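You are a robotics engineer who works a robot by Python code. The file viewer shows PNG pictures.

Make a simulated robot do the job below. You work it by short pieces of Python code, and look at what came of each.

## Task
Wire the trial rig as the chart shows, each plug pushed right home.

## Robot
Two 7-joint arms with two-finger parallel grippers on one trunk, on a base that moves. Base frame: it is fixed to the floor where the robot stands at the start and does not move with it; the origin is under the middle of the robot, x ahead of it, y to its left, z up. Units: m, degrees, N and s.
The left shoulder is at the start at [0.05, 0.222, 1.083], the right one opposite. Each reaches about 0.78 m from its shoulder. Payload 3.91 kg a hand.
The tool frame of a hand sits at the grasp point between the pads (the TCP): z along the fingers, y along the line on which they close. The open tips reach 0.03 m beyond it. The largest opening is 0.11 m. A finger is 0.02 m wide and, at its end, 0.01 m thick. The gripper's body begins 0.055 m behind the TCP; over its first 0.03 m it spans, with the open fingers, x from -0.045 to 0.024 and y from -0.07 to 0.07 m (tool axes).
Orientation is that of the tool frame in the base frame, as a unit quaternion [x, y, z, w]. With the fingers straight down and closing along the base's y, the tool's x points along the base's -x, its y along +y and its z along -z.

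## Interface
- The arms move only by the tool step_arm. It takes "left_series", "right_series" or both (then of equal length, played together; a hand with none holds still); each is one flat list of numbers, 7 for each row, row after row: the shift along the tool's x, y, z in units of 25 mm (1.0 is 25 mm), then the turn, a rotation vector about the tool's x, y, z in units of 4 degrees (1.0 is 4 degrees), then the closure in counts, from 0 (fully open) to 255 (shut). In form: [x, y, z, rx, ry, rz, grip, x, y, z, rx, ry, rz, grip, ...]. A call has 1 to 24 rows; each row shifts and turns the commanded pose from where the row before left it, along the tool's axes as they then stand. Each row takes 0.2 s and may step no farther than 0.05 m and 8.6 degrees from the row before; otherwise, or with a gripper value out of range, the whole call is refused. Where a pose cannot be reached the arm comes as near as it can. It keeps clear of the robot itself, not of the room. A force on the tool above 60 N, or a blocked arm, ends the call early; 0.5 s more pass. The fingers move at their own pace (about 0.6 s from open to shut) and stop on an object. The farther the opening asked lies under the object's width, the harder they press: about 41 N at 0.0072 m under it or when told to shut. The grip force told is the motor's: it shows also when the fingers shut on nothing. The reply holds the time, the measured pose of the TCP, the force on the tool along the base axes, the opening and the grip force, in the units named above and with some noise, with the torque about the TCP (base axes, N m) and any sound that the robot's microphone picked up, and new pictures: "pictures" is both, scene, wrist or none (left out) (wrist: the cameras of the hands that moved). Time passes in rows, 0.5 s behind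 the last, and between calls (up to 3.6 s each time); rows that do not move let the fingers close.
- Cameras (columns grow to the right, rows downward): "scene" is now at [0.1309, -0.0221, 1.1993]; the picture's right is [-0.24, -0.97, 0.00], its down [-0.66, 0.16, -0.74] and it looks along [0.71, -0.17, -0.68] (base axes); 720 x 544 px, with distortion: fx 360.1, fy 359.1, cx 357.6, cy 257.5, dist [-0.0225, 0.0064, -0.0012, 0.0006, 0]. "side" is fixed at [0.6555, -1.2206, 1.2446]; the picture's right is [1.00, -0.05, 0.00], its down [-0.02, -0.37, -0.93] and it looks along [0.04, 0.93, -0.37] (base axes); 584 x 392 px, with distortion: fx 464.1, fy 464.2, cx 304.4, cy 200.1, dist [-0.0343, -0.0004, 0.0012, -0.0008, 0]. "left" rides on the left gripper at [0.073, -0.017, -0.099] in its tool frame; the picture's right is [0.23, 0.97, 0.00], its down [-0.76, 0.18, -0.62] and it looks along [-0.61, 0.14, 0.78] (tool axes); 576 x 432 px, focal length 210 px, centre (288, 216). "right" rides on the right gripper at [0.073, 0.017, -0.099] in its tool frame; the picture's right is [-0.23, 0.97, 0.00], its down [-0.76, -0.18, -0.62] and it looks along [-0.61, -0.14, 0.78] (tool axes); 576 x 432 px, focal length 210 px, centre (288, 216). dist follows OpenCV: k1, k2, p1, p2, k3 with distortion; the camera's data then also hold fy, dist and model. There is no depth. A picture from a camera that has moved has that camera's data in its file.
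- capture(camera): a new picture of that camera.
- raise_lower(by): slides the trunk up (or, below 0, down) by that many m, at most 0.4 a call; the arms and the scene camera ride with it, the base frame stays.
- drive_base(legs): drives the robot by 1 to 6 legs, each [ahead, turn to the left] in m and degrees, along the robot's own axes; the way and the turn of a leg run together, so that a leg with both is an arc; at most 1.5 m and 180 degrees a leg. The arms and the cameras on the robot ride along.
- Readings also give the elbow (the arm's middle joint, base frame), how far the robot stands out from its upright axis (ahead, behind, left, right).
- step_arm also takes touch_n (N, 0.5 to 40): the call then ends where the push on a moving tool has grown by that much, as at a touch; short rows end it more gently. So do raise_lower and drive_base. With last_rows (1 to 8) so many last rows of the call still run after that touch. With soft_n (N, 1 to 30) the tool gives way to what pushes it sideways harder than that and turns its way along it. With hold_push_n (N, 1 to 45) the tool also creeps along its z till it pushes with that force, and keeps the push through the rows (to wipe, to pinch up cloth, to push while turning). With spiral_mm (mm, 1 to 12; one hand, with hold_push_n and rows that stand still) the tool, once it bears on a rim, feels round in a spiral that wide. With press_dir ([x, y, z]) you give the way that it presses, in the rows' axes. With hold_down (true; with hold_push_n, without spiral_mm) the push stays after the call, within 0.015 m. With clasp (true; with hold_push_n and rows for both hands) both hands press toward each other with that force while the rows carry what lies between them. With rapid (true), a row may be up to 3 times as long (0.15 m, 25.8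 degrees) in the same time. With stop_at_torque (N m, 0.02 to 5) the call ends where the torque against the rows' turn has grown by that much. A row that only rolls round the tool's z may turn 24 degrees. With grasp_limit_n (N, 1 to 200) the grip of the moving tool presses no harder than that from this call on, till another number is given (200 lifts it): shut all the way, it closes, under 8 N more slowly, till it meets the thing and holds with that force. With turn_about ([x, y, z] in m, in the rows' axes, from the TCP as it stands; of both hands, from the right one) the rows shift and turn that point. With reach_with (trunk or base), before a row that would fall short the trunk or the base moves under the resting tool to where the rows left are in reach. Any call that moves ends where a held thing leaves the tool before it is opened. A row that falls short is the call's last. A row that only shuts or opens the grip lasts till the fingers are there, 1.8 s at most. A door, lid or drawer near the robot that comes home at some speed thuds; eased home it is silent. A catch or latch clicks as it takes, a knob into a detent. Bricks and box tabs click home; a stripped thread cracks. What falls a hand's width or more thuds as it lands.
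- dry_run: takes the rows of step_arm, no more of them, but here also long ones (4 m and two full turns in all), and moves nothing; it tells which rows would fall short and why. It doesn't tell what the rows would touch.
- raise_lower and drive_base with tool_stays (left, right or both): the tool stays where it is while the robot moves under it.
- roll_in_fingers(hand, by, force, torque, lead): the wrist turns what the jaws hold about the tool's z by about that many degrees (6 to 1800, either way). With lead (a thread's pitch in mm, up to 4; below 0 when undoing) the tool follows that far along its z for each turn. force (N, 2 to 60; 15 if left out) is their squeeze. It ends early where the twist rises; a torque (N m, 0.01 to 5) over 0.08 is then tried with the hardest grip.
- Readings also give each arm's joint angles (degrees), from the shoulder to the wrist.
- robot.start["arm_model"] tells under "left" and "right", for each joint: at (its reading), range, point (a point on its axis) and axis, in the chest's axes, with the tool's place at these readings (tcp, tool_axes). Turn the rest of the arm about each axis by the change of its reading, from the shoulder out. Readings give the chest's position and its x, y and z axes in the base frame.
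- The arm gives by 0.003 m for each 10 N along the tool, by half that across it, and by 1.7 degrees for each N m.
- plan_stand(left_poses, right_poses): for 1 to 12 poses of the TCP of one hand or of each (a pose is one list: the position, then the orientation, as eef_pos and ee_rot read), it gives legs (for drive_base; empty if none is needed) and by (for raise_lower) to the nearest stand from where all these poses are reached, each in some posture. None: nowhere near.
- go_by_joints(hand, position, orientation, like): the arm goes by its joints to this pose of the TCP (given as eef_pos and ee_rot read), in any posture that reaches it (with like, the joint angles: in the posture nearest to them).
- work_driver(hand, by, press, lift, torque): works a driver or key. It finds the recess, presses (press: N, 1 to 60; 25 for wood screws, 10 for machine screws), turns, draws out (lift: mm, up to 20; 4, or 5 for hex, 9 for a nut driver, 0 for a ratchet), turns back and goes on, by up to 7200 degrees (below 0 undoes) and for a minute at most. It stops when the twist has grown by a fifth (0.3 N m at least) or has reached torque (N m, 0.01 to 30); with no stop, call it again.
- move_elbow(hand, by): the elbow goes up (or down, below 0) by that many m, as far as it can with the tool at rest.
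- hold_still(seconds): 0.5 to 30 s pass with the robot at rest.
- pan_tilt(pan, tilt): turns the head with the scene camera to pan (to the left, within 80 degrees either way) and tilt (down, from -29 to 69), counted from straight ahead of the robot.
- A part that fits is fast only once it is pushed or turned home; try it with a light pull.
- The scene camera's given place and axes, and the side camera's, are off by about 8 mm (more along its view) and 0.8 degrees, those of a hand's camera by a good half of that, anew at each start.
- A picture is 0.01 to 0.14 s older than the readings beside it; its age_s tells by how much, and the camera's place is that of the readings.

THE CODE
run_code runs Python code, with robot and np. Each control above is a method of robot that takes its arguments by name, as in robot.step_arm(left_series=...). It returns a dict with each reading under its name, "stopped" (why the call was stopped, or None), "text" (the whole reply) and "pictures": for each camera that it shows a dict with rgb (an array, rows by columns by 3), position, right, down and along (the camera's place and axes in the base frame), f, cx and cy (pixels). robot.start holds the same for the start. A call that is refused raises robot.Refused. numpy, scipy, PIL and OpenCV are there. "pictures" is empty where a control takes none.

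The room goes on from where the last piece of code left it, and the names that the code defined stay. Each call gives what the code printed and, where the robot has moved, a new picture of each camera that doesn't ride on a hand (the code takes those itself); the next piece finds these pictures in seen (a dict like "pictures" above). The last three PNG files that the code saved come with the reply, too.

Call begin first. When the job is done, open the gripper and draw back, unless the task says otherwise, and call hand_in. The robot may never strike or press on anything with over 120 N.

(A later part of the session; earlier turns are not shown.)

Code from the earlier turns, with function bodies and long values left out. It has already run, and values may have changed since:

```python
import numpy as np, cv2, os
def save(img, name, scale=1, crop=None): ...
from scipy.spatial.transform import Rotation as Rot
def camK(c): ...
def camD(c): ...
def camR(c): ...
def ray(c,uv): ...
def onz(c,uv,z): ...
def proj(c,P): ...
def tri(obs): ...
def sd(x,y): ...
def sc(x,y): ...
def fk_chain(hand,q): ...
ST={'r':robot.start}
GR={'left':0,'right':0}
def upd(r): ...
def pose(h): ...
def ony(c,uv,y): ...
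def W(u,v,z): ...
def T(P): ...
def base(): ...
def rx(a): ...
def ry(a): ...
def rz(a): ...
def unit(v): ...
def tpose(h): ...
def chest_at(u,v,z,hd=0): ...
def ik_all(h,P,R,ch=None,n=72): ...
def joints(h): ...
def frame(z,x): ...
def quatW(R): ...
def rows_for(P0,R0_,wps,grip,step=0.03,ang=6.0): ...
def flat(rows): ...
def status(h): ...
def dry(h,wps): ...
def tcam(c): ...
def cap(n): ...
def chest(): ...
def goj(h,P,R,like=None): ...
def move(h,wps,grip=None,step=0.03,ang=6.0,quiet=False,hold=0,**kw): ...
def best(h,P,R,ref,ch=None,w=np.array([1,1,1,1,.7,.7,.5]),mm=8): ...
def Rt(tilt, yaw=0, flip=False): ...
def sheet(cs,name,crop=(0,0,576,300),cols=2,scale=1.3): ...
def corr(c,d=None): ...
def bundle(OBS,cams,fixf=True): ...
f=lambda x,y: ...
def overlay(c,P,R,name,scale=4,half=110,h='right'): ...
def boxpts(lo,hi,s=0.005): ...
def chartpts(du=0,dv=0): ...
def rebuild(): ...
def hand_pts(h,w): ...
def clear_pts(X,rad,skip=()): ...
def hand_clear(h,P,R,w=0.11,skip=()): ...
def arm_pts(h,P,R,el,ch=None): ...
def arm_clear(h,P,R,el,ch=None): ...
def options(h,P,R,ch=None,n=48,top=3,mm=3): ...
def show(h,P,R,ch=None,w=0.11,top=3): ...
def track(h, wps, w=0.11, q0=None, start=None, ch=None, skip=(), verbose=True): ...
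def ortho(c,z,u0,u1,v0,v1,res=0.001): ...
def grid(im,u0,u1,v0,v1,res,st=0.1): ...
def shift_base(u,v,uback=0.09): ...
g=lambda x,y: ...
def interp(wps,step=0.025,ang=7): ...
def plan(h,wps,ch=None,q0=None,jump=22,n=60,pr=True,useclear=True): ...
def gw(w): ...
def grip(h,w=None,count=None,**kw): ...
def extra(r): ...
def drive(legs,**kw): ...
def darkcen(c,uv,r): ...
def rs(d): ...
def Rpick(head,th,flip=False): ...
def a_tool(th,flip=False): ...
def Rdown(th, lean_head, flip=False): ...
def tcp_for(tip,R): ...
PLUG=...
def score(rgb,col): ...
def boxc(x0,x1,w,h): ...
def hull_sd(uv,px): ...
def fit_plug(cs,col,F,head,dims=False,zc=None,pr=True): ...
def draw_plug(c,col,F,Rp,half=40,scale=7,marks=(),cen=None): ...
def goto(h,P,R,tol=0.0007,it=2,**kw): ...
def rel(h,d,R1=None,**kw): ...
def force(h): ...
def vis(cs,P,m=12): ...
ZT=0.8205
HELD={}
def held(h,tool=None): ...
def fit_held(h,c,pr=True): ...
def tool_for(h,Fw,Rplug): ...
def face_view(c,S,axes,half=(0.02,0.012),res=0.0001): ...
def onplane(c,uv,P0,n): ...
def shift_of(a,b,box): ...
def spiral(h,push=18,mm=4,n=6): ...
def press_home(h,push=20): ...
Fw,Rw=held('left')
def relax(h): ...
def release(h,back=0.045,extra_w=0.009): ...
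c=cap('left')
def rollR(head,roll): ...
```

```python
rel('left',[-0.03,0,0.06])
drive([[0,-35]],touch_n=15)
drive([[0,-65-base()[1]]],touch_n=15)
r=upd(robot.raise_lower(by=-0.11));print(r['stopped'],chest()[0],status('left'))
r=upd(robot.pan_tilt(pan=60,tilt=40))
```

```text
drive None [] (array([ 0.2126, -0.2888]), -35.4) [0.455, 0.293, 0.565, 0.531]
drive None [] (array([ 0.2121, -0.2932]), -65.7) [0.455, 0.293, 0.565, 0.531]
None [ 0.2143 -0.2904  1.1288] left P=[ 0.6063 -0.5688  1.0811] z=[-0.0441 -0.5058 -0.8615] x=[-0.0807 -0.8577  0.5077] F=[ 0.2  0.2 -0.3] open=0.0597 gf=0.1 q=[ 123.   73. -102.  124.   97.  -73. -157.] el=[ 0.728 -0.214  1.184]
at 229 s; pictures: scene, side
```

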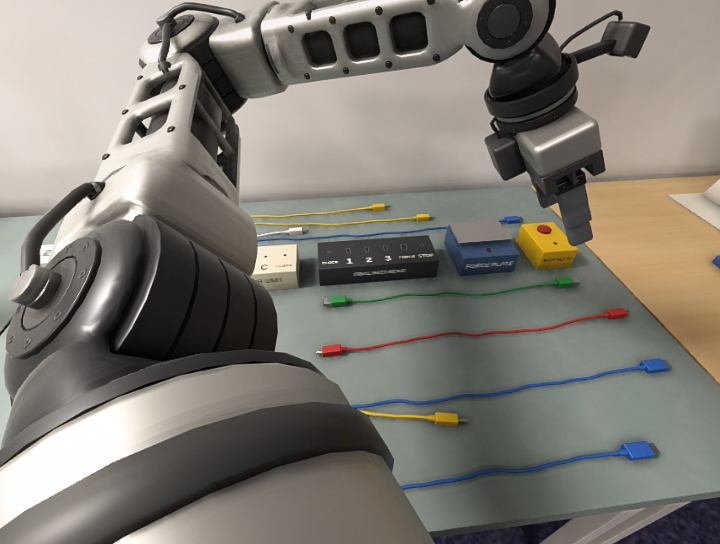

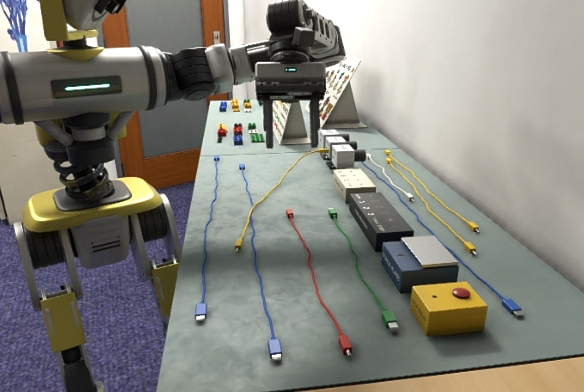

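```python
def tp(tip,R): return (tcp_for(tip,R),R)
th=35
Ra=Rt(th,-90)
path2=[tp([0.963,-0.549,0.87],Ra),tp([0.963,-0.549,0.828],Ra),tp([0.95,-0.50,1.0],Ra),tp([0.90,-0.46,1.25],Rt(70,-70)),tp([0.83,-0.42,1.50],Rt(100,-55)),tp([0.70,-0.25,1.52],Rt(100,-55)),
       tp([0.69,-0.30,1.30],Rt(70,-70)),tp([0.685,-0.52,1.05],Rt(45,-90)),tp([0.685,-0.74,0.83],Ra)]
o=plan('left',[tpose('left'),tp([0.9,-0.55,1.0],Ra)]+path2,q0=joints('left'))
o=plan('left',path2)
if o: print(o[1][::8].round(0))
```

```text
broken at 4 [ 0.6967 -0.5578  1.0636]
  plan cost 35.9 margin 10 arm (0.07399999999999998, 'wall') start [  47.   54.   -8.   43. -110.   79.  -58.] end [  50.   45.  -51.   85. -121.   60.    5.]
[[  47.   54.   -8.   43. -110.   79.  -58.]
 [  44.   60.    1.   57. -110.   92.  -50.]
 [  34.   67.   26.   82. -102.   93.  -25.]
 [  54.   75.   21.   96. -106.   84.   -0.]
 [  52.  113.   10.   98.  -89.   52.   21.]
 [  75.  125.    6.  100.  -68.   71.   14.]
 [ 103.  124.  -27.  118.  -56.   85.    7.]
 [  77.  131.  -46.  134.  -54.   52.   -7.]
 [  32.  101.  -28.  127.  -86.   45.   10.]
 [  44.   55.  -42.  101. -119.   64.    9.]]
at 229 s; pictures: none, as the robot has not moved
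```

```python
def hover(h,col,F,hd,th,dz=0.035,w=0.045,yo=0,df=0.012,via=(),show_=True):
    R=Rt(th,hd+yo);tip=np.array(F)-df*rz(hd)[:,0];tip[2]=ZT+0.01*np.sin(np.radians(th))+dz
    wps=list(via)+[tp(tip,R)]
    tr=track(h,wps,w=w)
    assert tr is not None and tr[0][0]>0.008 and tr[0][2]>0.02
    move(h,wps,grip=gw(w),hold=2)
    c=cap(h);return c
def look_plug(c,col,F,hd,name='a.png',rough=True):
    F=np.array(F,float)
    if rough: F,hd=rough_plug(c,col,F,hd)
    F,hd=fit_plug([c],col,F,hd)
    im=draw_plug(c,col,F,rz(hd),40,5,cen=F-0.01*rz(hd)[:,0])
    if name: save(im,name)
    return F,hd
def rough_plug(c,col,F,hd,rad=0.04):
    g_=PLUG[col];cen=np.array(F)-g_['L']/2*rz(hd)[:,0];res=0.0005
    b=(cen[0]-rad,cen[0]+rad,cen[1]-rad,cen[1]+rad);im=ortho(c,ZT+g_['H']*0.75,*b,res);s=score(im,col)
    bg=np.median(s);m=(s>bg+0.5*(np.percentile(s,98)-bg)).astype(np.uint8)
    m=cv2.morphologyEx(m,cv2.MORPH_OPEN,cv2.getStructuringElement(cv2.MORPH_ELLIPSE,(19,19)))
    n,lab,st,cs=cv2.connectedComponentsWithStats(m);assert n>1,'no plug'
    k=1+np.argmin(np.linalg.norm(cs[1:]-rad/res,axis=1)-st[1:,4]/50);Y,X=np.where(lab==k)
    Pw=np.c_[b[1]-(Y+0.5)*res,b[3]-(X+0.5)*res];mu=Pw.mean(0);d=np.linalg.svd(Pw-mu,full_matrices=False)[2][0]
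    if d@rz(hd)[:2,0]<0: d=-d
    h2=np.degrees(np.arctan2(d[1],d[0]));h2=hd+(h2-hd+180)%360-180
    return np.r_[mu+d*g_['L']/2,ZT+g_['H']/2],h2
Pq=[0.72,-0.56,1.10]
b=best('left',Pq,Ra,[70,70,-40,100,-100,85,0]);print(b)
goj('left',Pq,Ra,b[0])
F,hd=np.array([0.9626,-0.561,0.8265]),-92
c=hover('left','yellow',F,hd,th,via=[tp([0.93,-0.55,0.96],Ra)])
F,hd=look_plug(c,'yellow',F,hd)
```

```text
(array([ 69.0534,  77.1687, -40.4974, 109.2014, -88.6614,  84.1139,   6.3824]), array([ 0.732 , -0.1993,  1.1148]), np.float64(30.88610399825923))
goj None [] left P=[ 0.7192 -0.5596  1.1003] z=[-0.0009 -0.5741 -0.8188] x=[ 0.0026 -0.8188  0.5741] F=[0.3 1.3 0.5] open=0.0597 gf=0.0 q=[ 78.  78. -50. 108. -87.  83.   6.] el=[ 0.733 -0.196  1.119]
  track hand 0.035 table arm 0.070 wall margin 35 jump 6 q [ 80.  66. -95.  39. -49.  60. -66.]
left P=[ 0.9649 -0.5333  0.8852] z=[-0.0165 -0.5734 -0.8191] x=[-0.0282 -0.8186  0.5736] F=[-0.3 -1.   0.7] open=0.0446 gf=0.0 q=[ 61.  62. -52.  37. -77.  68. -62.] el=[ 0.729 -0.268  1.066]
plug yellow [ 0.9618 -0.5589  0.8265] head -93.3 rms 0.086
at 237 s; pictures: scene, side, a.png
```

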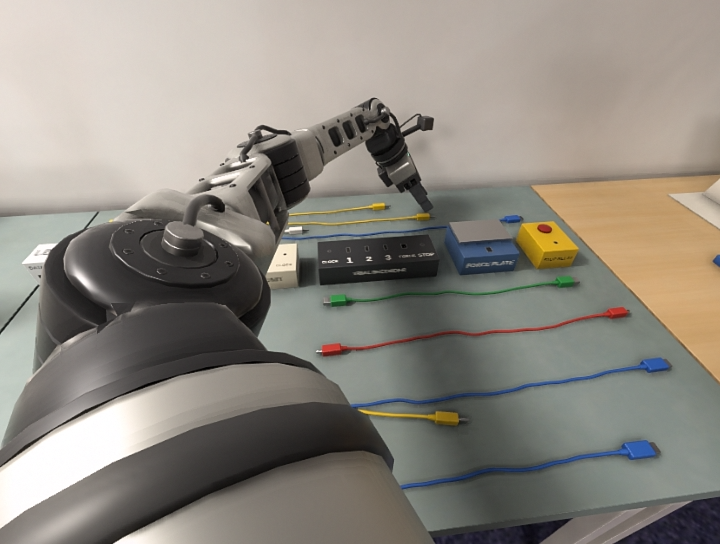

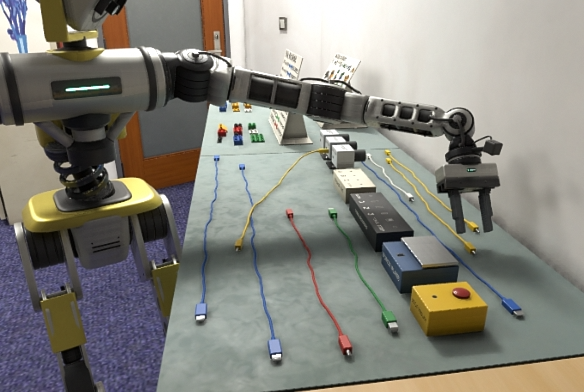

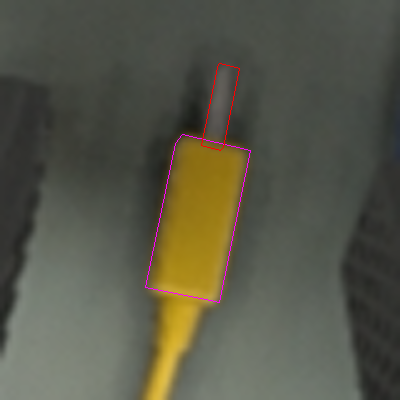

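```python
def brief(r):
    ex=[l for l in extra(r) if not l.startswith('stopped in')]
    s=r['stopped']; s=None if s is None else s.split('; the commanded')[0].replace('the force on the tool changed by as much as was asked','touch')
    return s,ex
def move(h,wps,grip=None,step=0.03,ang=6.0,quiet=False,hold=0,**kw):
    if grip is not None: GR[h]=grip
    rows=rows_for(*tpose(h),wps,GR[h],step,ang)+[[0]*6+[GR[h]]]*hold
    for i in range(0,len(rows),24):
        r=upd(robot.step_arm(**{h+'_series':flat(rows[i:i+24])},**kw))
        s,ex=brief(r)
        if s or ex: print('  !',s,ex)
        if r['stopped']: break
    if not quiet: print(status(h))
    return r
def status(h):
    r=ST['r'];P,R=tpose(h)
    return f"{h} P={P.round(3)} z={R[:,2].round(2)} F={T(r[h+'_wrist_force']).round(1)} open={r[h+'_opening']} q={joints(h).round(0).astype(int)} el={T(r[h+'_elbow']).round(2)}"
def pick(h,col,F,hd,th,df=0.012,yo=0,lift=0.04,margin=0.012,name='a.png'):
    g_=PLUG[col]
    def target(F,hd,dz):
        tip=np.array(F)-df*rz(hd)[:,0];tip[2]=ZT+0.01*np.sin(np.radians(th))+dz;return tp(tip,Rt(th,hd+yo))
    move(h,[target(F,hd,g_['H']+0.004)],grip=gw(g_['W']+margin),quiet=True,hold=2,step=0.01)
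    c=cap(h);F,hd=fit_plug([c],col,F,hd,pr=False)
    move(h,[target(F,hd,g_['H']+0.003)],quiet=True)
    rel(h,[0,0,-g_['H']+0.002],step=0.003,touch_n=5)
    r=rel(h,[0,0,-0.010],step=0.001,touch_n=4.5)
    P,R=tpose(h);zc=(P+R@[-0.01,0,0.03])[2];print('  touch at',round(zc,4),force(h).round(1))
    assert r['stopped'] and abs(zc-ZT)<0.0035,'not on table'
    rel(h,[0,0,0.0012+max(0,force(h)[2])*0.0003],hold=2)
    c1=cap(h);F,hd=fit_plug([c1],col,F,hd)
    P,R=tpose(h);d=target(F,hd,0)[0]-P;d[2]=0
    if np.linalg.norm(d)>0.0012:
        rel(h,d,hold=2);c1=cap(h);F,hd=fit_plug([c1],col,F,hd,pr=False)
    P,R=c1['tool'];Ft=R.T@(F-P);Ft[1]=0
    HELD[h]=dict(col=col,F=Ft,R=Rt(th,0).T)
    r=grip(h,count=255)
    assert abs(r[h+'_opening']-g_['W']+0.001)<0.003,'bad grip'
    rel(h,[0,0,lift],step=0.01,hold=2)
    c2=cap(h);HELD[h]['F']=fit_held(h,c2);print('  in tool',HELD[h]['F'])
    if name: sheet([draw_plug(c1,col,F,rz(hd),36,5),draw_plug(c2,col,*held(h),36,5)],name,scale=1)
pick('left','yellow',F,hd,th)
```

```text
! stopped in row 9 (left hand): touch []
  touch at 0.8204 [-0.4 -0.5  2.5]
plug yellow [ 0.9619 -0.5593  0.8265] head -93.7 rms 0.15 
grip left 0.0108 40.9 [ 0.1  0.1 -0.2]
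held shift along,side (mm) [-0.9  0.8] rms 0.166
  in tool [ 0.01   -0.0008  0.0352]
at 245 s; pictures: scene, side, a.png
```

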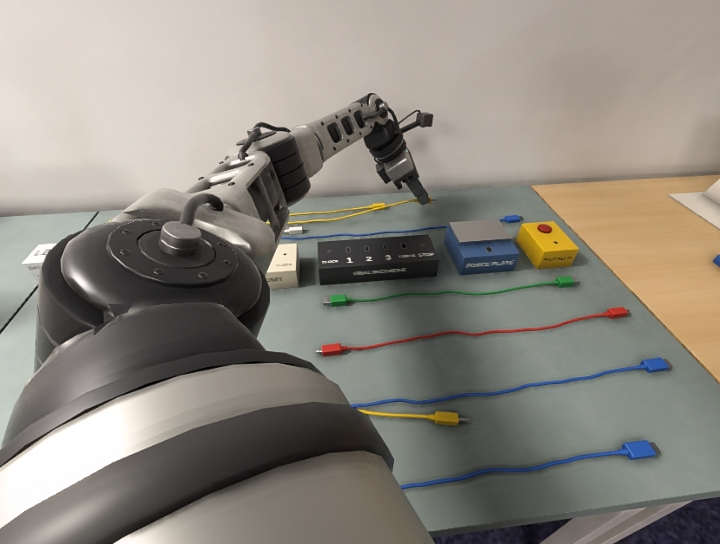

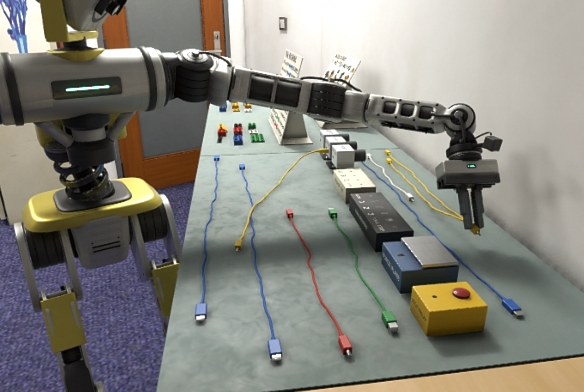

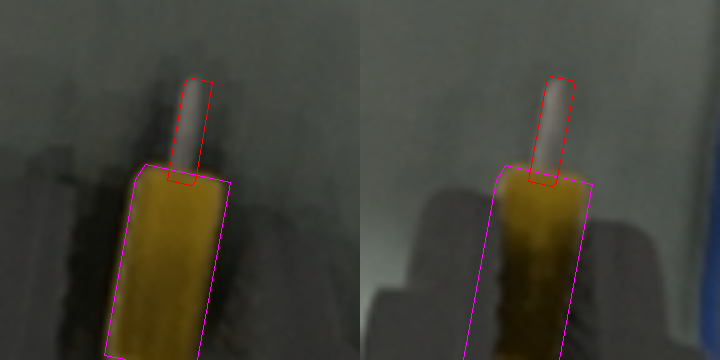

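```python
up=[tp([0.96,-0.53,1.0],Ra),tp([0.96,-0.48,1.25],Rt(70,-70)),tp([0.95,-0.45,1.50],Rt(100,-55))]
track('left',up,w=0.012);print(dry('left',up))
move('left',up,step=0.025,ang=5)
```

```text
track hand 0.036 wall arm 0.066 wall margin 33 jump 19 q [ 111.   64.  -24.   65. -121.   67.  -11.]
every row is in reach
left P=[ 0.935 -0.426  1.496] z=[ 0.56 -0.81  0.17] F=[-0.4  0.7  0.3] open=0.0106 q=[ 113   66  -30   65 -117   65  -10] el=[ 0.73 -0.24  1.2 ]
at 251 s; pictures: scene, side
```

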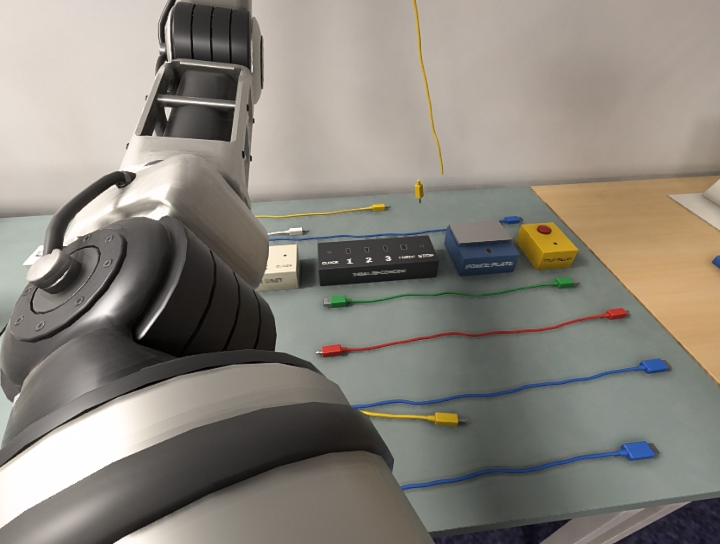

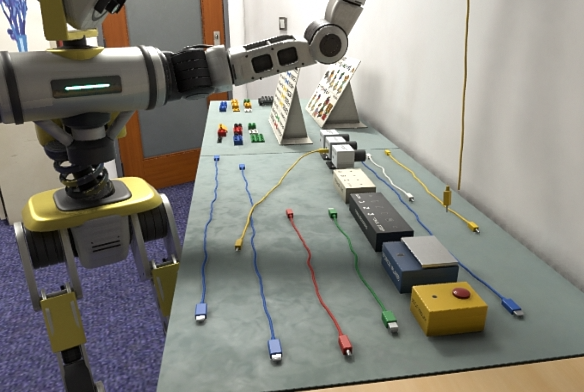

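```python
r=upd(robot.hold_still(seconds=6));print(brief(r),status('left'))
```

```text
(None, []) left P=[ 0.935 -0.426  1.496] z=[ 0.56 -0.81  0.17] F=[-0.4  0.  -1.1] open=0.0106 q=[ 113   66  -30   65 -117   65  -10] el=[ 0.73 -0.24  1.2 ]
at 260 s; pictures: scene, side
```

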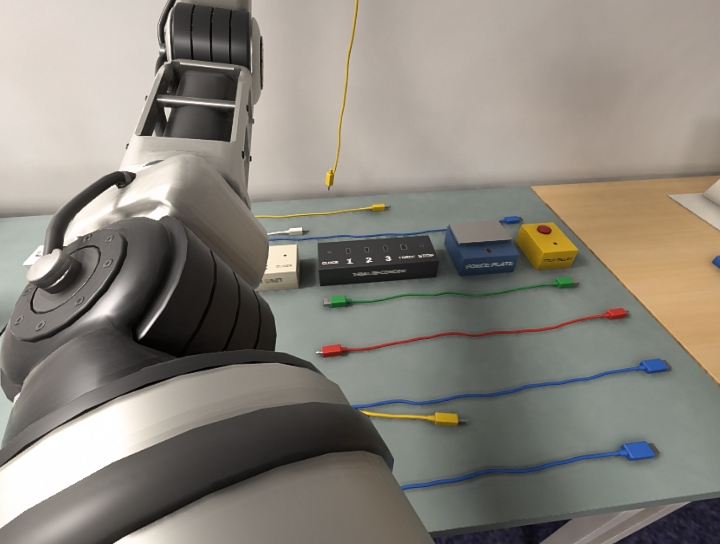

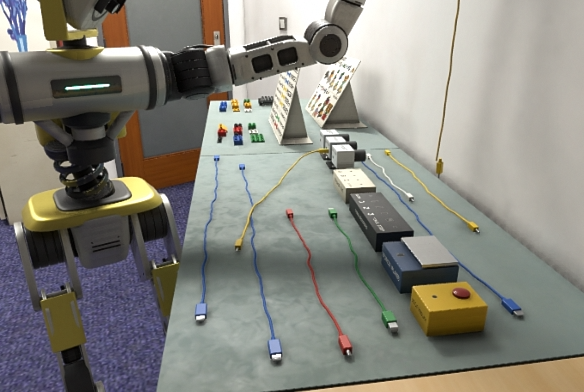

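```python
rel('left',[0,0,-0.08],step=0.01)
upd(robot.hold_still(seconds=2))
def smooth(h,wps,T_,**kw):
    # eased move through waypoints in about T_ seconds (<=4.8 s per call)
    ps=interp([tpose(h)]+list(wps),step=0.002,ang=0.6);n=int(T_/0.2)
    s=np.linspace(0,1,n+1)[1:];s=s-np.sin(2*np.pi*s)/(2*np.pi)
    return move(h,[ps[int(round(x*(len(ps)-1)))] for x in s],step=0.049,ang=8.5,**kw)
smooth('left',[(tpose('left')[0]+[0,0,0.095],None)],4.0)
s=cap('scene');d=cap('side');sheet([s['rgb'][0:300,200:584],d['rgb'][0:300,200:584]],'a.png',scale=1.2)
```

```text
left P=[ 0.933 -0.426  1.507] z=[ 0.56 -0.81  0.17] F=[0.  0.  0.5] open=0.0106 q=[ 116   63  -29   62 -119   66  -12] el=[ 0.72 -0.25  1.21]
at 272 s; pictures: scene, side, a.png
```

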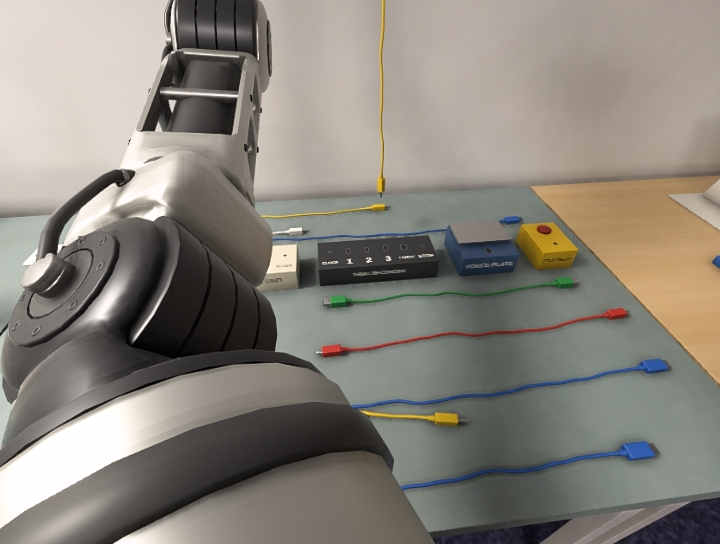

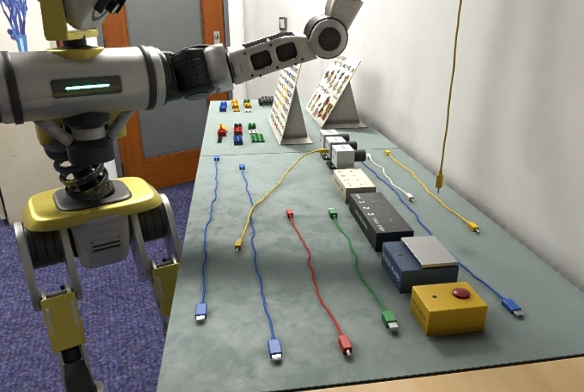

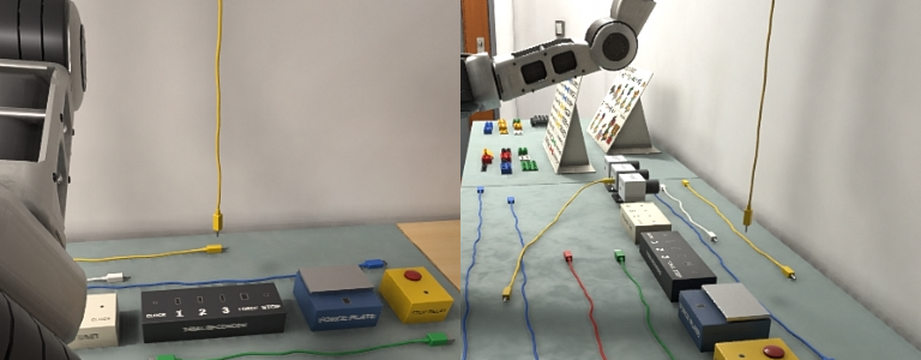

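```python
Ph=tri([(corr(s),(381,197)),(d,(439,193))]);print(Ph,held('left')[0])
w1=[tp([0.80,-0.40,1.52],Rt(100,-55)),tp([0.70,-0.20,1.52],Rt(100,-45))]
w2=[tp([0.70,-0.20,1.45],Rt(100,-45)),tp([0.69,-0.38,1.28],Rt(70,-70)),tp([0.685,-0.60,1.03],Rt(45,-90)),tp([0.685,-0.755,0.86],Ra)]
track('left',w1+w2,w=0.012);print(dry('left',w1+w2))
smooth('left',w1,4.8)
smooth('left',w2[:1],2.0)
```

```text
(array([ 0.9322, -0.4456,  0.9009]), [0.0025832855679054204, 0.0025832855679054157]) [ 0.9529 -0.4527  1.5227]
  track hand 0.034 table arm 0.178 table margin 2 jump 87 q [  70.   49.  -76.   83. -109.   52.   12.]
left hand would fall short: row 5, 6 (row 5: joint 1, 6 at its end (1 is at the shoulder); short by 0.007 m and 0.0 degrees; another posture of the arm reaches the last pose; with reach_with the robot looks for a place from which the rows are in reach)
  ! None ['left hand out of reach, approached as far as the arm can: row 21 (row 21: joint 1, 6 at its end (1 is at the shoulder); short by 0.006 m and 0.0 degrees)']
left P=[ 0.682 -0.187  1.516] z=[ 0.7  -0.69  0.18] F=[-1.4 -0.5 -0.6] open=0.0106 q=[ 168   70  -50   97 -117  116   12] el=[ 0.69 -0.14  1.24]
left P=[ 0.68  -0.181  1.444] z=[ 0.7  -0.69  0.18] F=[-0.1 -0.3  0.3] open=0.0106 q=[ 167   83  -49  112 -106  116   17] el=[ 0.7  -0.13  1.18]
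at 281 s; pictures: scene, side
```

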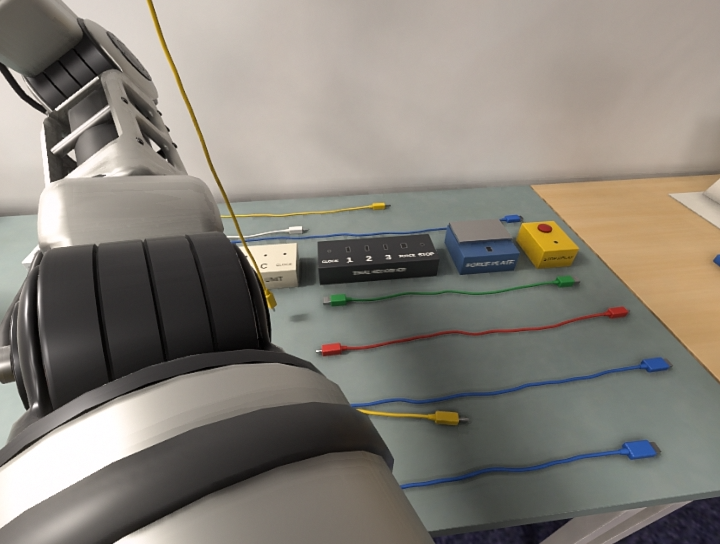

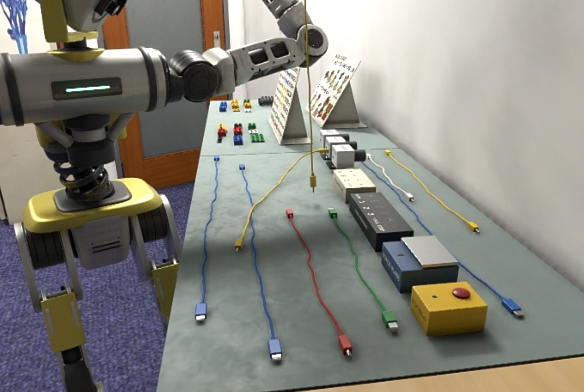

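```python
w2=[tp([0.695,-0.23,1.40],Rt(95,-50)),tp([0.69,-0.40,1.26],Rt(70,-70)),tp([0.685,-0.62,1.03],Rt(45,-90)),tp([0.685,-0.78,0.87],Ra)]
print(dry('left',w2))
move('left',w2[:2],step=0.015,ang=4)
s=cap('scene');d=cap('side')
move('left',w2[2:],step=0.015,ang=4)
sheet([s['rgb'][100:392,200:584],d['rgb'][0:292,150:534]],'a.png',scale=1.2)
```

```text
every row is in reach
left P=[ 0.678 -0.373  1.271] z=[ 0.32 -0.88 -0.35] F=[0.6 0.3 0. ] open=0.0106 q=[134 107 -60 131 -78  87  24] el=[ 0.68 -0.07  1.08]
left P=[ 0.688 -0.761  0.89 ] z=[-0.   -0.57 -0.82] F=[ 0.1 -0.1  0. ] open=0.0106 q=[  90   44 -105   77  -93   41   11] el=[ 0.71 -0.37  1.12]
at 297 s; pictures: scene, side, a.png
```

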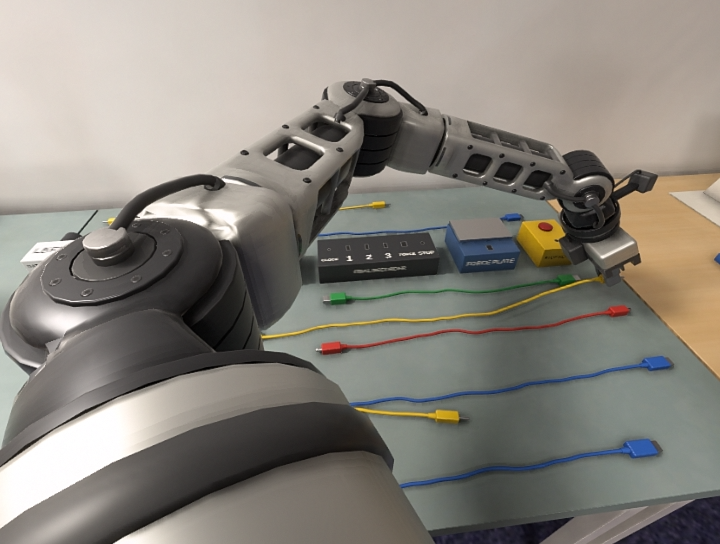

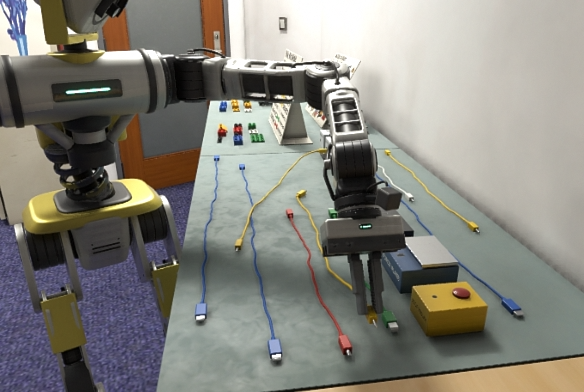

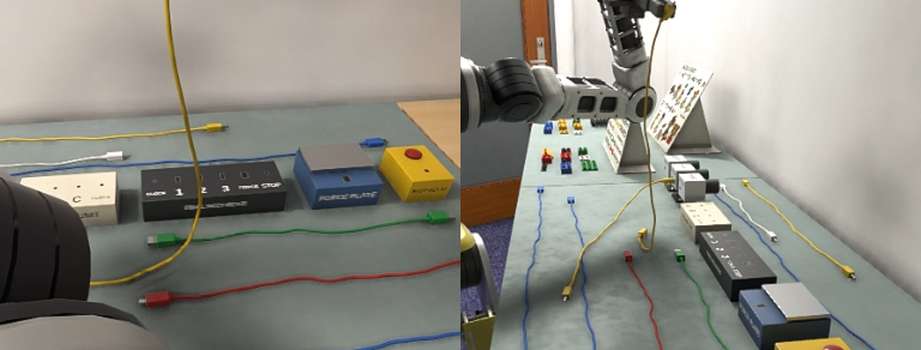

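```python
def putdown(h,th):
    P,R=tpose(h);zc=(P+R@[-0.01,0,0.03])[2]
    if zc-ZT>0.007: rel(h,[0,0,-(zc-ZT-0.006)],step=0.005,touch_n=6)
    rel(h,[0,0,-0.009],step=0.001,touch_n=4.5)
    rel(h,[0,0,0.001])
    Fw,Rw=held(h);grip(h,PLUG[HELD[h]['col']]['W']+0.012)
    rel(h,[0,0,0.05],step=0.015);return Fw
print(putdown('left',th))
F,hd=np.array([1.015,-0.468,0.8265]),-90
for yo in (0,8,15):
    R=Rt(35,-90+yo);print(yo);show('left',*tp([1.015,-0.456,0.827],R),w=0.03,top=1)
for yo in (8,15):
    R=Rt(50,-90+yo);print(yo);show('left',*tp([1.015,-0.456,0.829],R),w=0.03,top=1)
print(chest())
```

```text
grip left 0.0236 0.1 [ 0.2 -0.7  0.7]
[ 0.686  -0.7912  0.8281]
0
left [ 1.015 -0.439  0.852] hand (-0.010000000000000009, 'wall')
8
left [ 1.013 -0.439  0.852] hand (-0.005269614176594439, 'wall')
    [ 45.  60. -11.  28.  79. -73. 112.] [ 0.721 -0.25   1.031] m 26 clr 0.04 wall
15
left [ 1.011 -0.439  0.852] hand (-8.463646603140695e-05, 'wall')
    [ 34.  59.   3.  40.  71. -72. 124.] [ 0.712 -0.233  1.006] m 38 clr 0.055 wall
8
left [ 1.012 -0.433  0.848] hand (-0.0024036883366025386, 'wall')
    [ 32.  61.  -2.  30.  99. -68. 102.] [ 0.714 -0.223  1.012] m 28 clr 0.045 wall
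15
left [ 1.009 -0.434  0.848] hand (0.000839555568810102, 'table')
    [ 19.  58.  14.  44.  89. -63. 115.] [ 0.698 -0.201  0.984] m 42 clr 0.066 wall
(array([ 0.2143, -0.2903,  1.1222]), array([[ 0.4099,  0.9122, -0.0002],
       [-0.9122,  0.4099,  0.    ],
       [ 0.0001,  0.0001,  1.    ]]))
at 303 s; pictures: scene, side
```

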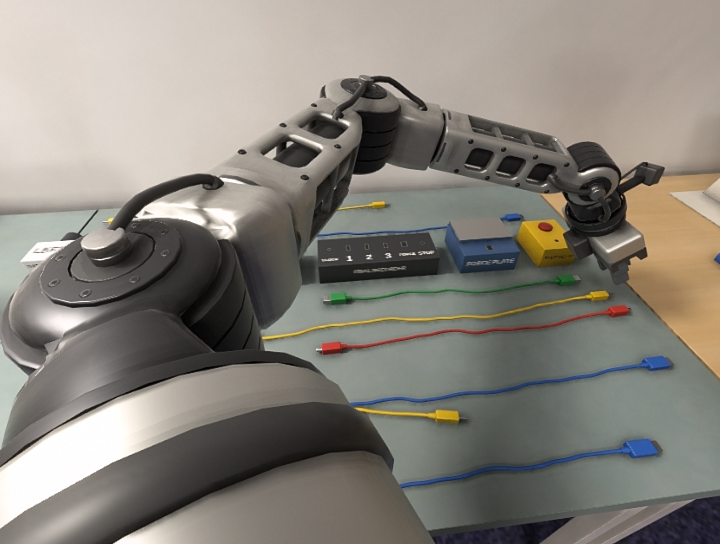

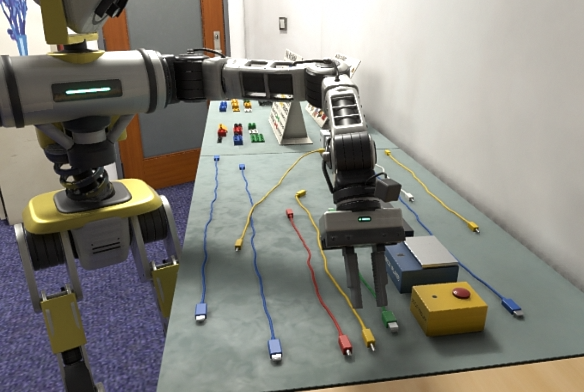

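```python
Rh=Rt(45,-65)
wps=[tp([0.72,-0.72,0.98],Ra),tp([0.90,-0.52,0.98],Rh),tp([0.985,-0.45,0.87],Rh)]
track('left',wps,w=0.04)
move('left',wps,grip=gw(0.04),hold=2)
c=cap('left')
F,hd=look_plug(c,'yellow',F,hd,name=None)
b=(0.92,1.14,-0.60,-0.36)
save(grid(ortho(c,ZT,*b,0.0004),*b,0.0004,0.02),'a.png')
```

```text
track hand 0.042 table arm 0.118 wall margin 36 jump 32 q [ 62.  92. -84.  73. -54.  30. -40.]
left P=[ 0.975 -0.43   0.888] z=[ 0.3  -0.64 -0.7 ] F=[0.1 0.1 0.2] open=0.0398 q=[  90   92 -110   72  -55   31  -40] el=[ 0.71 -0.13  1.12]
plug yellow [ 1.008  -0.4623  0.8265] head -199.0 rms 0.54
at 308 s; pictures: scene, side, a.png
```

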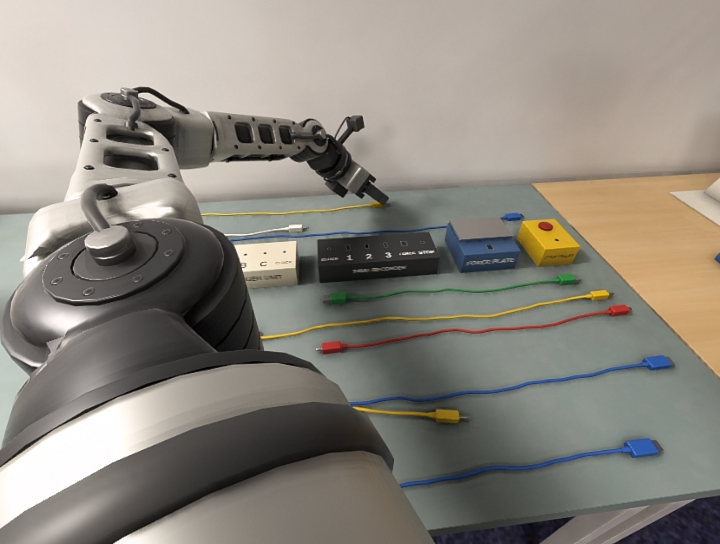

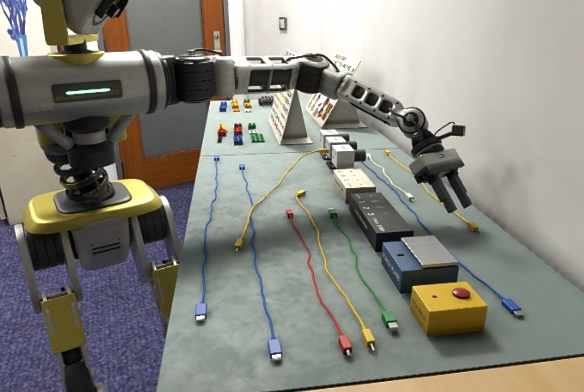

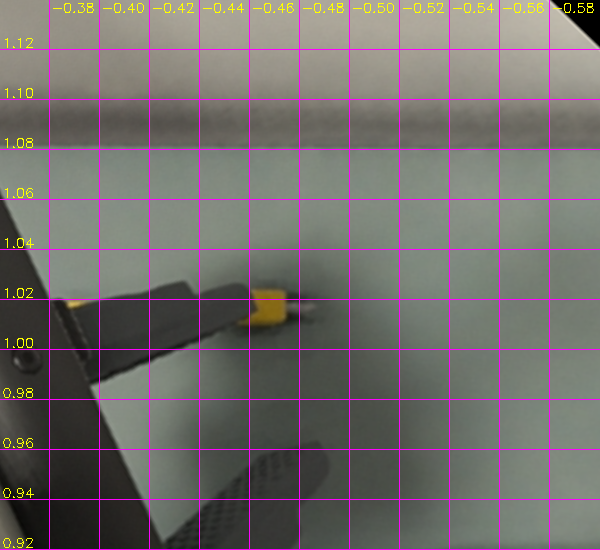

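```python
F,hd=np.array([1.015,-0.472,0.8265]),-90
th=48
R=Rt(th,-70);P,R=tp([1.015,-0.46,0.829],R);X,rad=hand_pts('left',0.03);print('max u',((X@R.T+P)[:,0]+rad).max())
move('left',[tp([1.011,-0.46,0.86],R)],grip=gw(0.034),hold=2,touch_n=6)
c=cap('left');F,hd=look_plug(c,'yellow',F,hd,rough=False,name='b.png')
assert abs(hd+90)<8
pick('left','yellow',F,hd,th,yo=-70-hd,margin=0.02)
```

```text
max u 1.064666538480056
left P=[ 1.004 -0.44   0.881] z=[ 0.26 -0.69 -0.67] F=[ 0.4 -0.3  0.1] open=0.0338 q=[  85   84 -110   57  -29   35  -65] el=[ 0.72 -0.17  1.11]
plug yellow [ 1.0164 -0.4684  0.8265] head -91.0 rms 0.143 
  ! stopped in row 9 (left hand): touch []
  touch at 0.8207 [-0.7 -0.4  2.9]
plug yellow [ 1.0161 -0.4684  0.8265] head -91.1 rms 0.166 
grip left 0.0103 40.7 [ 0.2 -0.3 -0.3]
held shift along,side (mm) [2.9 2.9] rms 0.115
  in tool [ 0.0065 -0.0029  0.041 ]
at 318 s; pictures: scene, side, b.png, a.png
```

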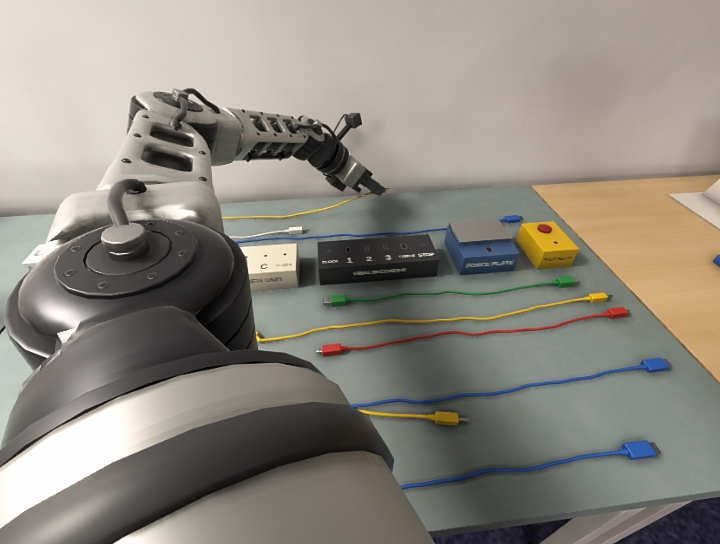

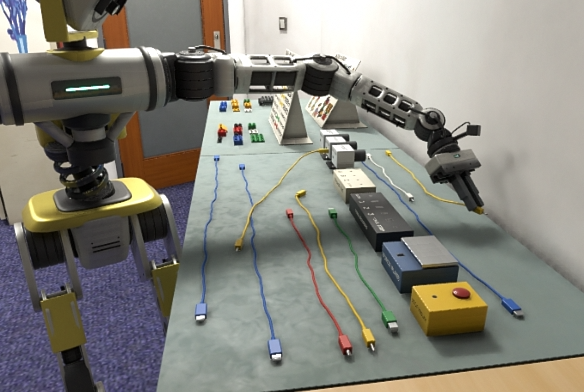

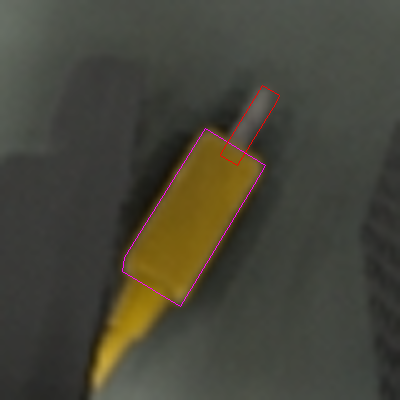

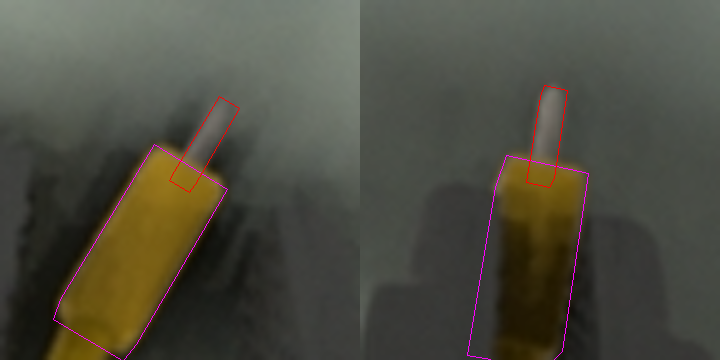

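```python
up=[tp([0.985,-0.45,1.0],Rt(50,-70)),tp([0.98,-0.45,1.25],Rt(70,-65)),tp([0.96,-0.45,1.39],Rt(95,-55))]
track('left',up,w=0.012)
move('left',up,step=0.018,ang=4)
rel('left',[0,0,0.035],step=0.003);upd(robot.hold_still(seconds=2))
smooth('left',[(tpose('left')[0]+[0,0,0.10],None)],4.0)
smooth('left',[tp([0.72,-0.42,1.52],Rt(100,-55))],4.8)
drive([[0,-40-base()[1]]],tool_stays='left')
print(status('left'))
r=upd(robot.pan_tilt(pan=30,tilt=40))
```

```text
track hand 0.013 wall arm 0.081 wall margin 7 jump 70 q [  64.   85.   -6.   82. -103.   52.   -2.]
left P=[ 0.94  -0.425  1.388] z=[ 0.58 -0.81  0.09] F=[0.4 0.1 0.6] open=0.0103 q=[ 109   89  -55   83 -100   48    0] el=[ 0.72 -0.14  1.14]
left P=[ 0.942 -0.427  1.523] z=[ 0.57 -0.81  0.09] F=[-0.2 -0.2  0.4] open=0.0103 q=[ 136   60  -52   48 -114   67  -15] el=[ 0.71 -0.24  1.25]
left P=[ 0.704 -0.398  1.518] z=[ 0.57 -0.81  0.17] F=[ 0.5 -0.2 -0.3] open=0.0103 q=[ 138   68  -50  103 -118   90   28] el=[ 0.71 -0.2   1.22]
drive None [] (array([ 0.2133, -0.293 ]), -39.4) [0.476, 0.293, 0.513, 0.531]
left P=[ 0.704 -0.39   1.516] z=[ 0.58 -0.8   0.17] F=[-0.4  0.8  0.4] open=0.0103 q=[ 123   50  -53   96 -118   66   36] el=[ 0.66 -0.09  1.25]
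at 345 s; pictures: scene, side
```

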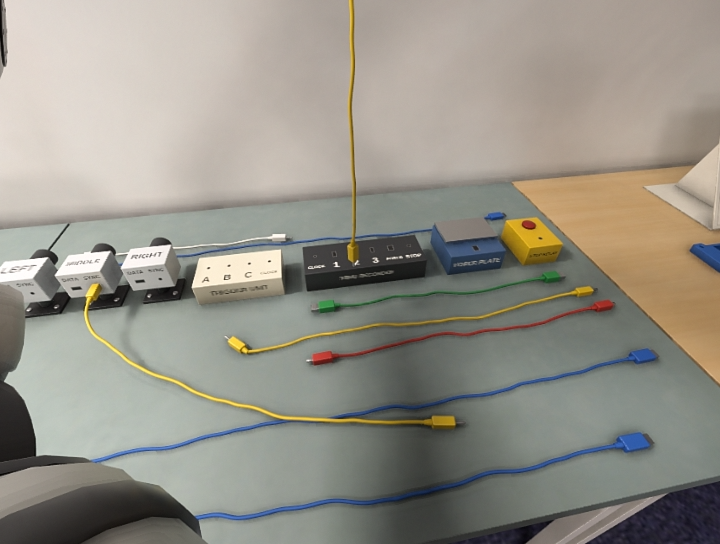

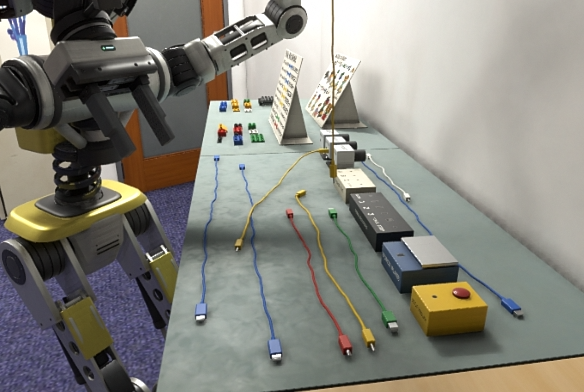

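```python
Rb=Rt(48,-90)
w1=[tp([0.618,-0.225,1.50],Rt(100,-50)),tp([0.618,-0.225,1.445],Rt(100,-50))]
w2=[tp([0.612,-0.265,1.40],Rt(95,-55)),tp([0.60,-0.42,1.26],Rt(70,-70)),tp([0.597,-0.64,1.03],Rt(55,-85)),tp([0.597,-0.80,0.87],Rb)]
track('left',w1+w2,w=0.012);t_=dry('left',w1+w2);print(t_)
if t_.startswith('every'):
    smooth('left',w1,4.8)
    print(status('left'))
    move('left',w2[:2],step=0.012,ang=4)
    move('left',w2[2:],step=0.018,ang=4)
```

```text
track hand 0.042 table arm 0.159 table margin 8 jump 12 q [  92.   -4. -121.   55.  -78.   19.   11.]
every row is in reach
left P=[ 0.6   -0.202  1.44 ] z=[ 0.64 -0.75  0.17] F=[ 0.6  0.  -0.4] open=0.0103 q=[129  81 -37 124 -93  82  40] el=[0.61 0.05 1.17]
left P=[ 0.6   -0.202  1.44 ] z=[ 0.64 -0.75  0.17] F=[ 0.6  0.  -0.4] open=0.0103 q=[129  81 -37 124 -93  82  40] el=[0.61 0.05 1.17]
left P=[ 0.589 -0.395  1.271] z=[ 0.32 -0.89 -0.33] F=[-0.2 -0.4  0.1] open=0.0103 q=[114  68 -56 135 -92  70  48] el=[ 0.65 -0.01  1.18]
left P=[ 0.596 -0.779  0.889] z=[-0.   -0.75 -0.67] F=[-0.6 -0.2 -0.1] open=0.0103 q=[  76   -1  -89   54 -108   35    9] el=[ 0.6  -0.35  1.06]
at 363 s; pictures: scene, side
```

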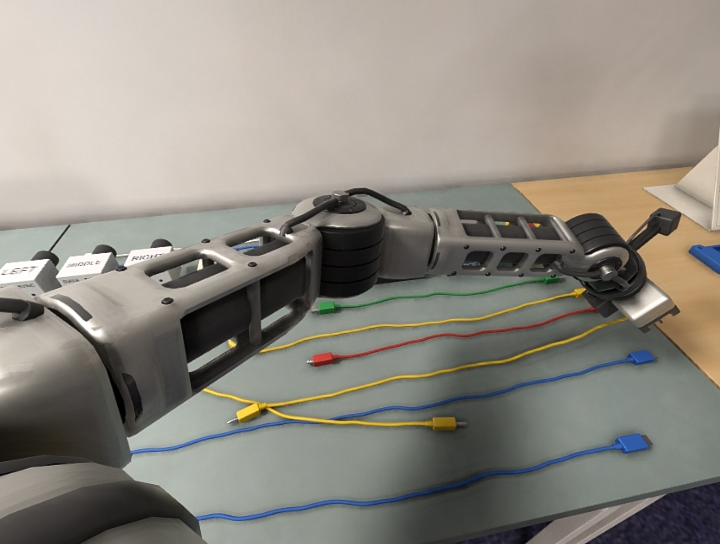

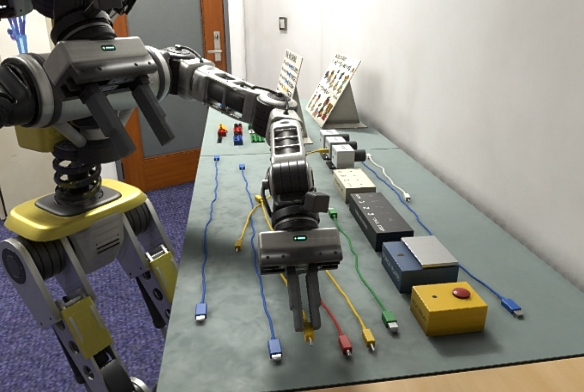

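```python
rel('left',[0.005,-0.05,0],step=0.008)
rel('left',[-0.003,0.045,0],step=0.008)
print(putdown('left',48))
move('left',[tp([0.62,-0.70,1.0],Rb),tp([0.65,-0.50,1.10],Rt(35,-60))])
s=cap('scene')
```

```text
! stopped in row 9 (left hand): touch []
grip left 0.0237 0.0 [-0.3  0.5 -0.5]
[ 0.5995 -0.8183  0.8261]
left P=[ 0.642 -0.482  1.124] z=[ 0.28 -0.49 -0.82] F=[-0.8 -0.6  0.2] open=0.0237 q=[107  46 -78 116 -96  84  51] el=[ 0.68 -0.13  1.2 ]
at 376 s; pictures: scene, side
```

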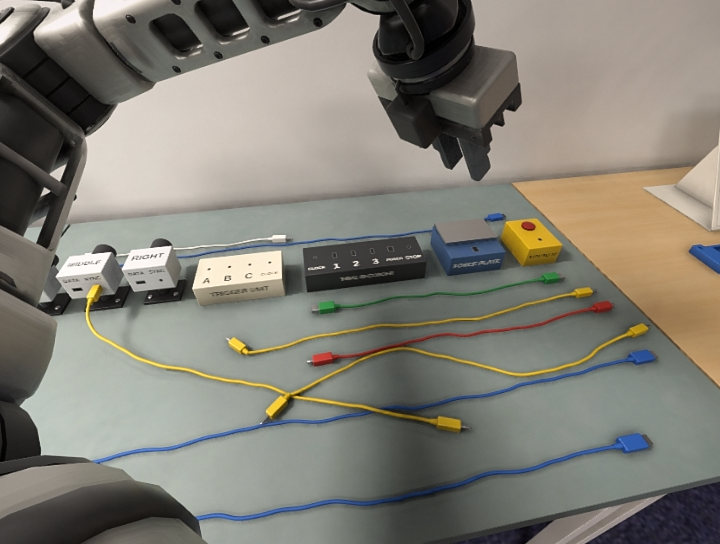

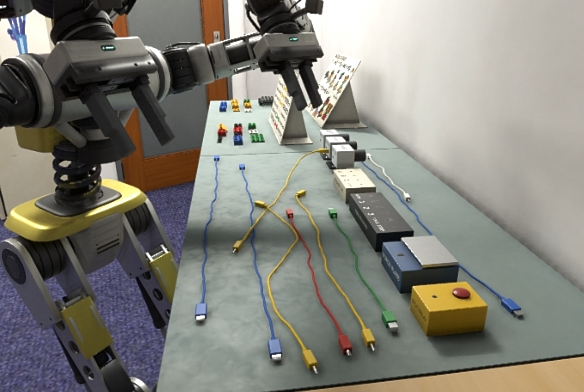

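```python
r=upd(robot.raise_lower(by=0.06))
drive([[0,-base()[1]]])
drive([[0.255-base()[0][0],-base()[1]]])
move('left',[tp([0.68,0.12,1.08],Rt(30,0))])
r=upd(robot.pan_tilt(pan=0,tilt=52))
def topmap(name='a.png',b=(0.40,0.90,-0.88,0.2),res=0.0008):
    s=cap('scene');save(grid(ortho(s,ZT+0.007,*b,res),*b,res,0.1),name);return s
s=topmap();print(status('right'),chest()[0])
```

```text
drive None [] (array([ 0.2155, -0.291 ]), 0.7999999999999998) [0.484, 0.293, 0.486, 0.532]
drive None [] (array([ 0.2495, -0.2895]), 0.0) [0.483, 0.293, 0.486, 0.532]
left P=[0.665 0.119 1.105] z=[ 0.5  -0.   -0.87] F=[ 0.4 -1.   0.4] open=0.0237 q=[ 96  91 -78 118 -96  79  27] el=[0.32 0.23 1.2 ]
right P=[ 0.68  -0.51   1.189] z=[ 0.58  0.01 -0.82] F=[-0.4 -0.2  0. ] open=0.0499 q=[ 144   58 -118  124  -88   74   63] el=[ 0.41 -0.75  1.32] [ 0.2524 -0.2902  1.1868]
at 385 s; pictures: scene, side, a.png
```

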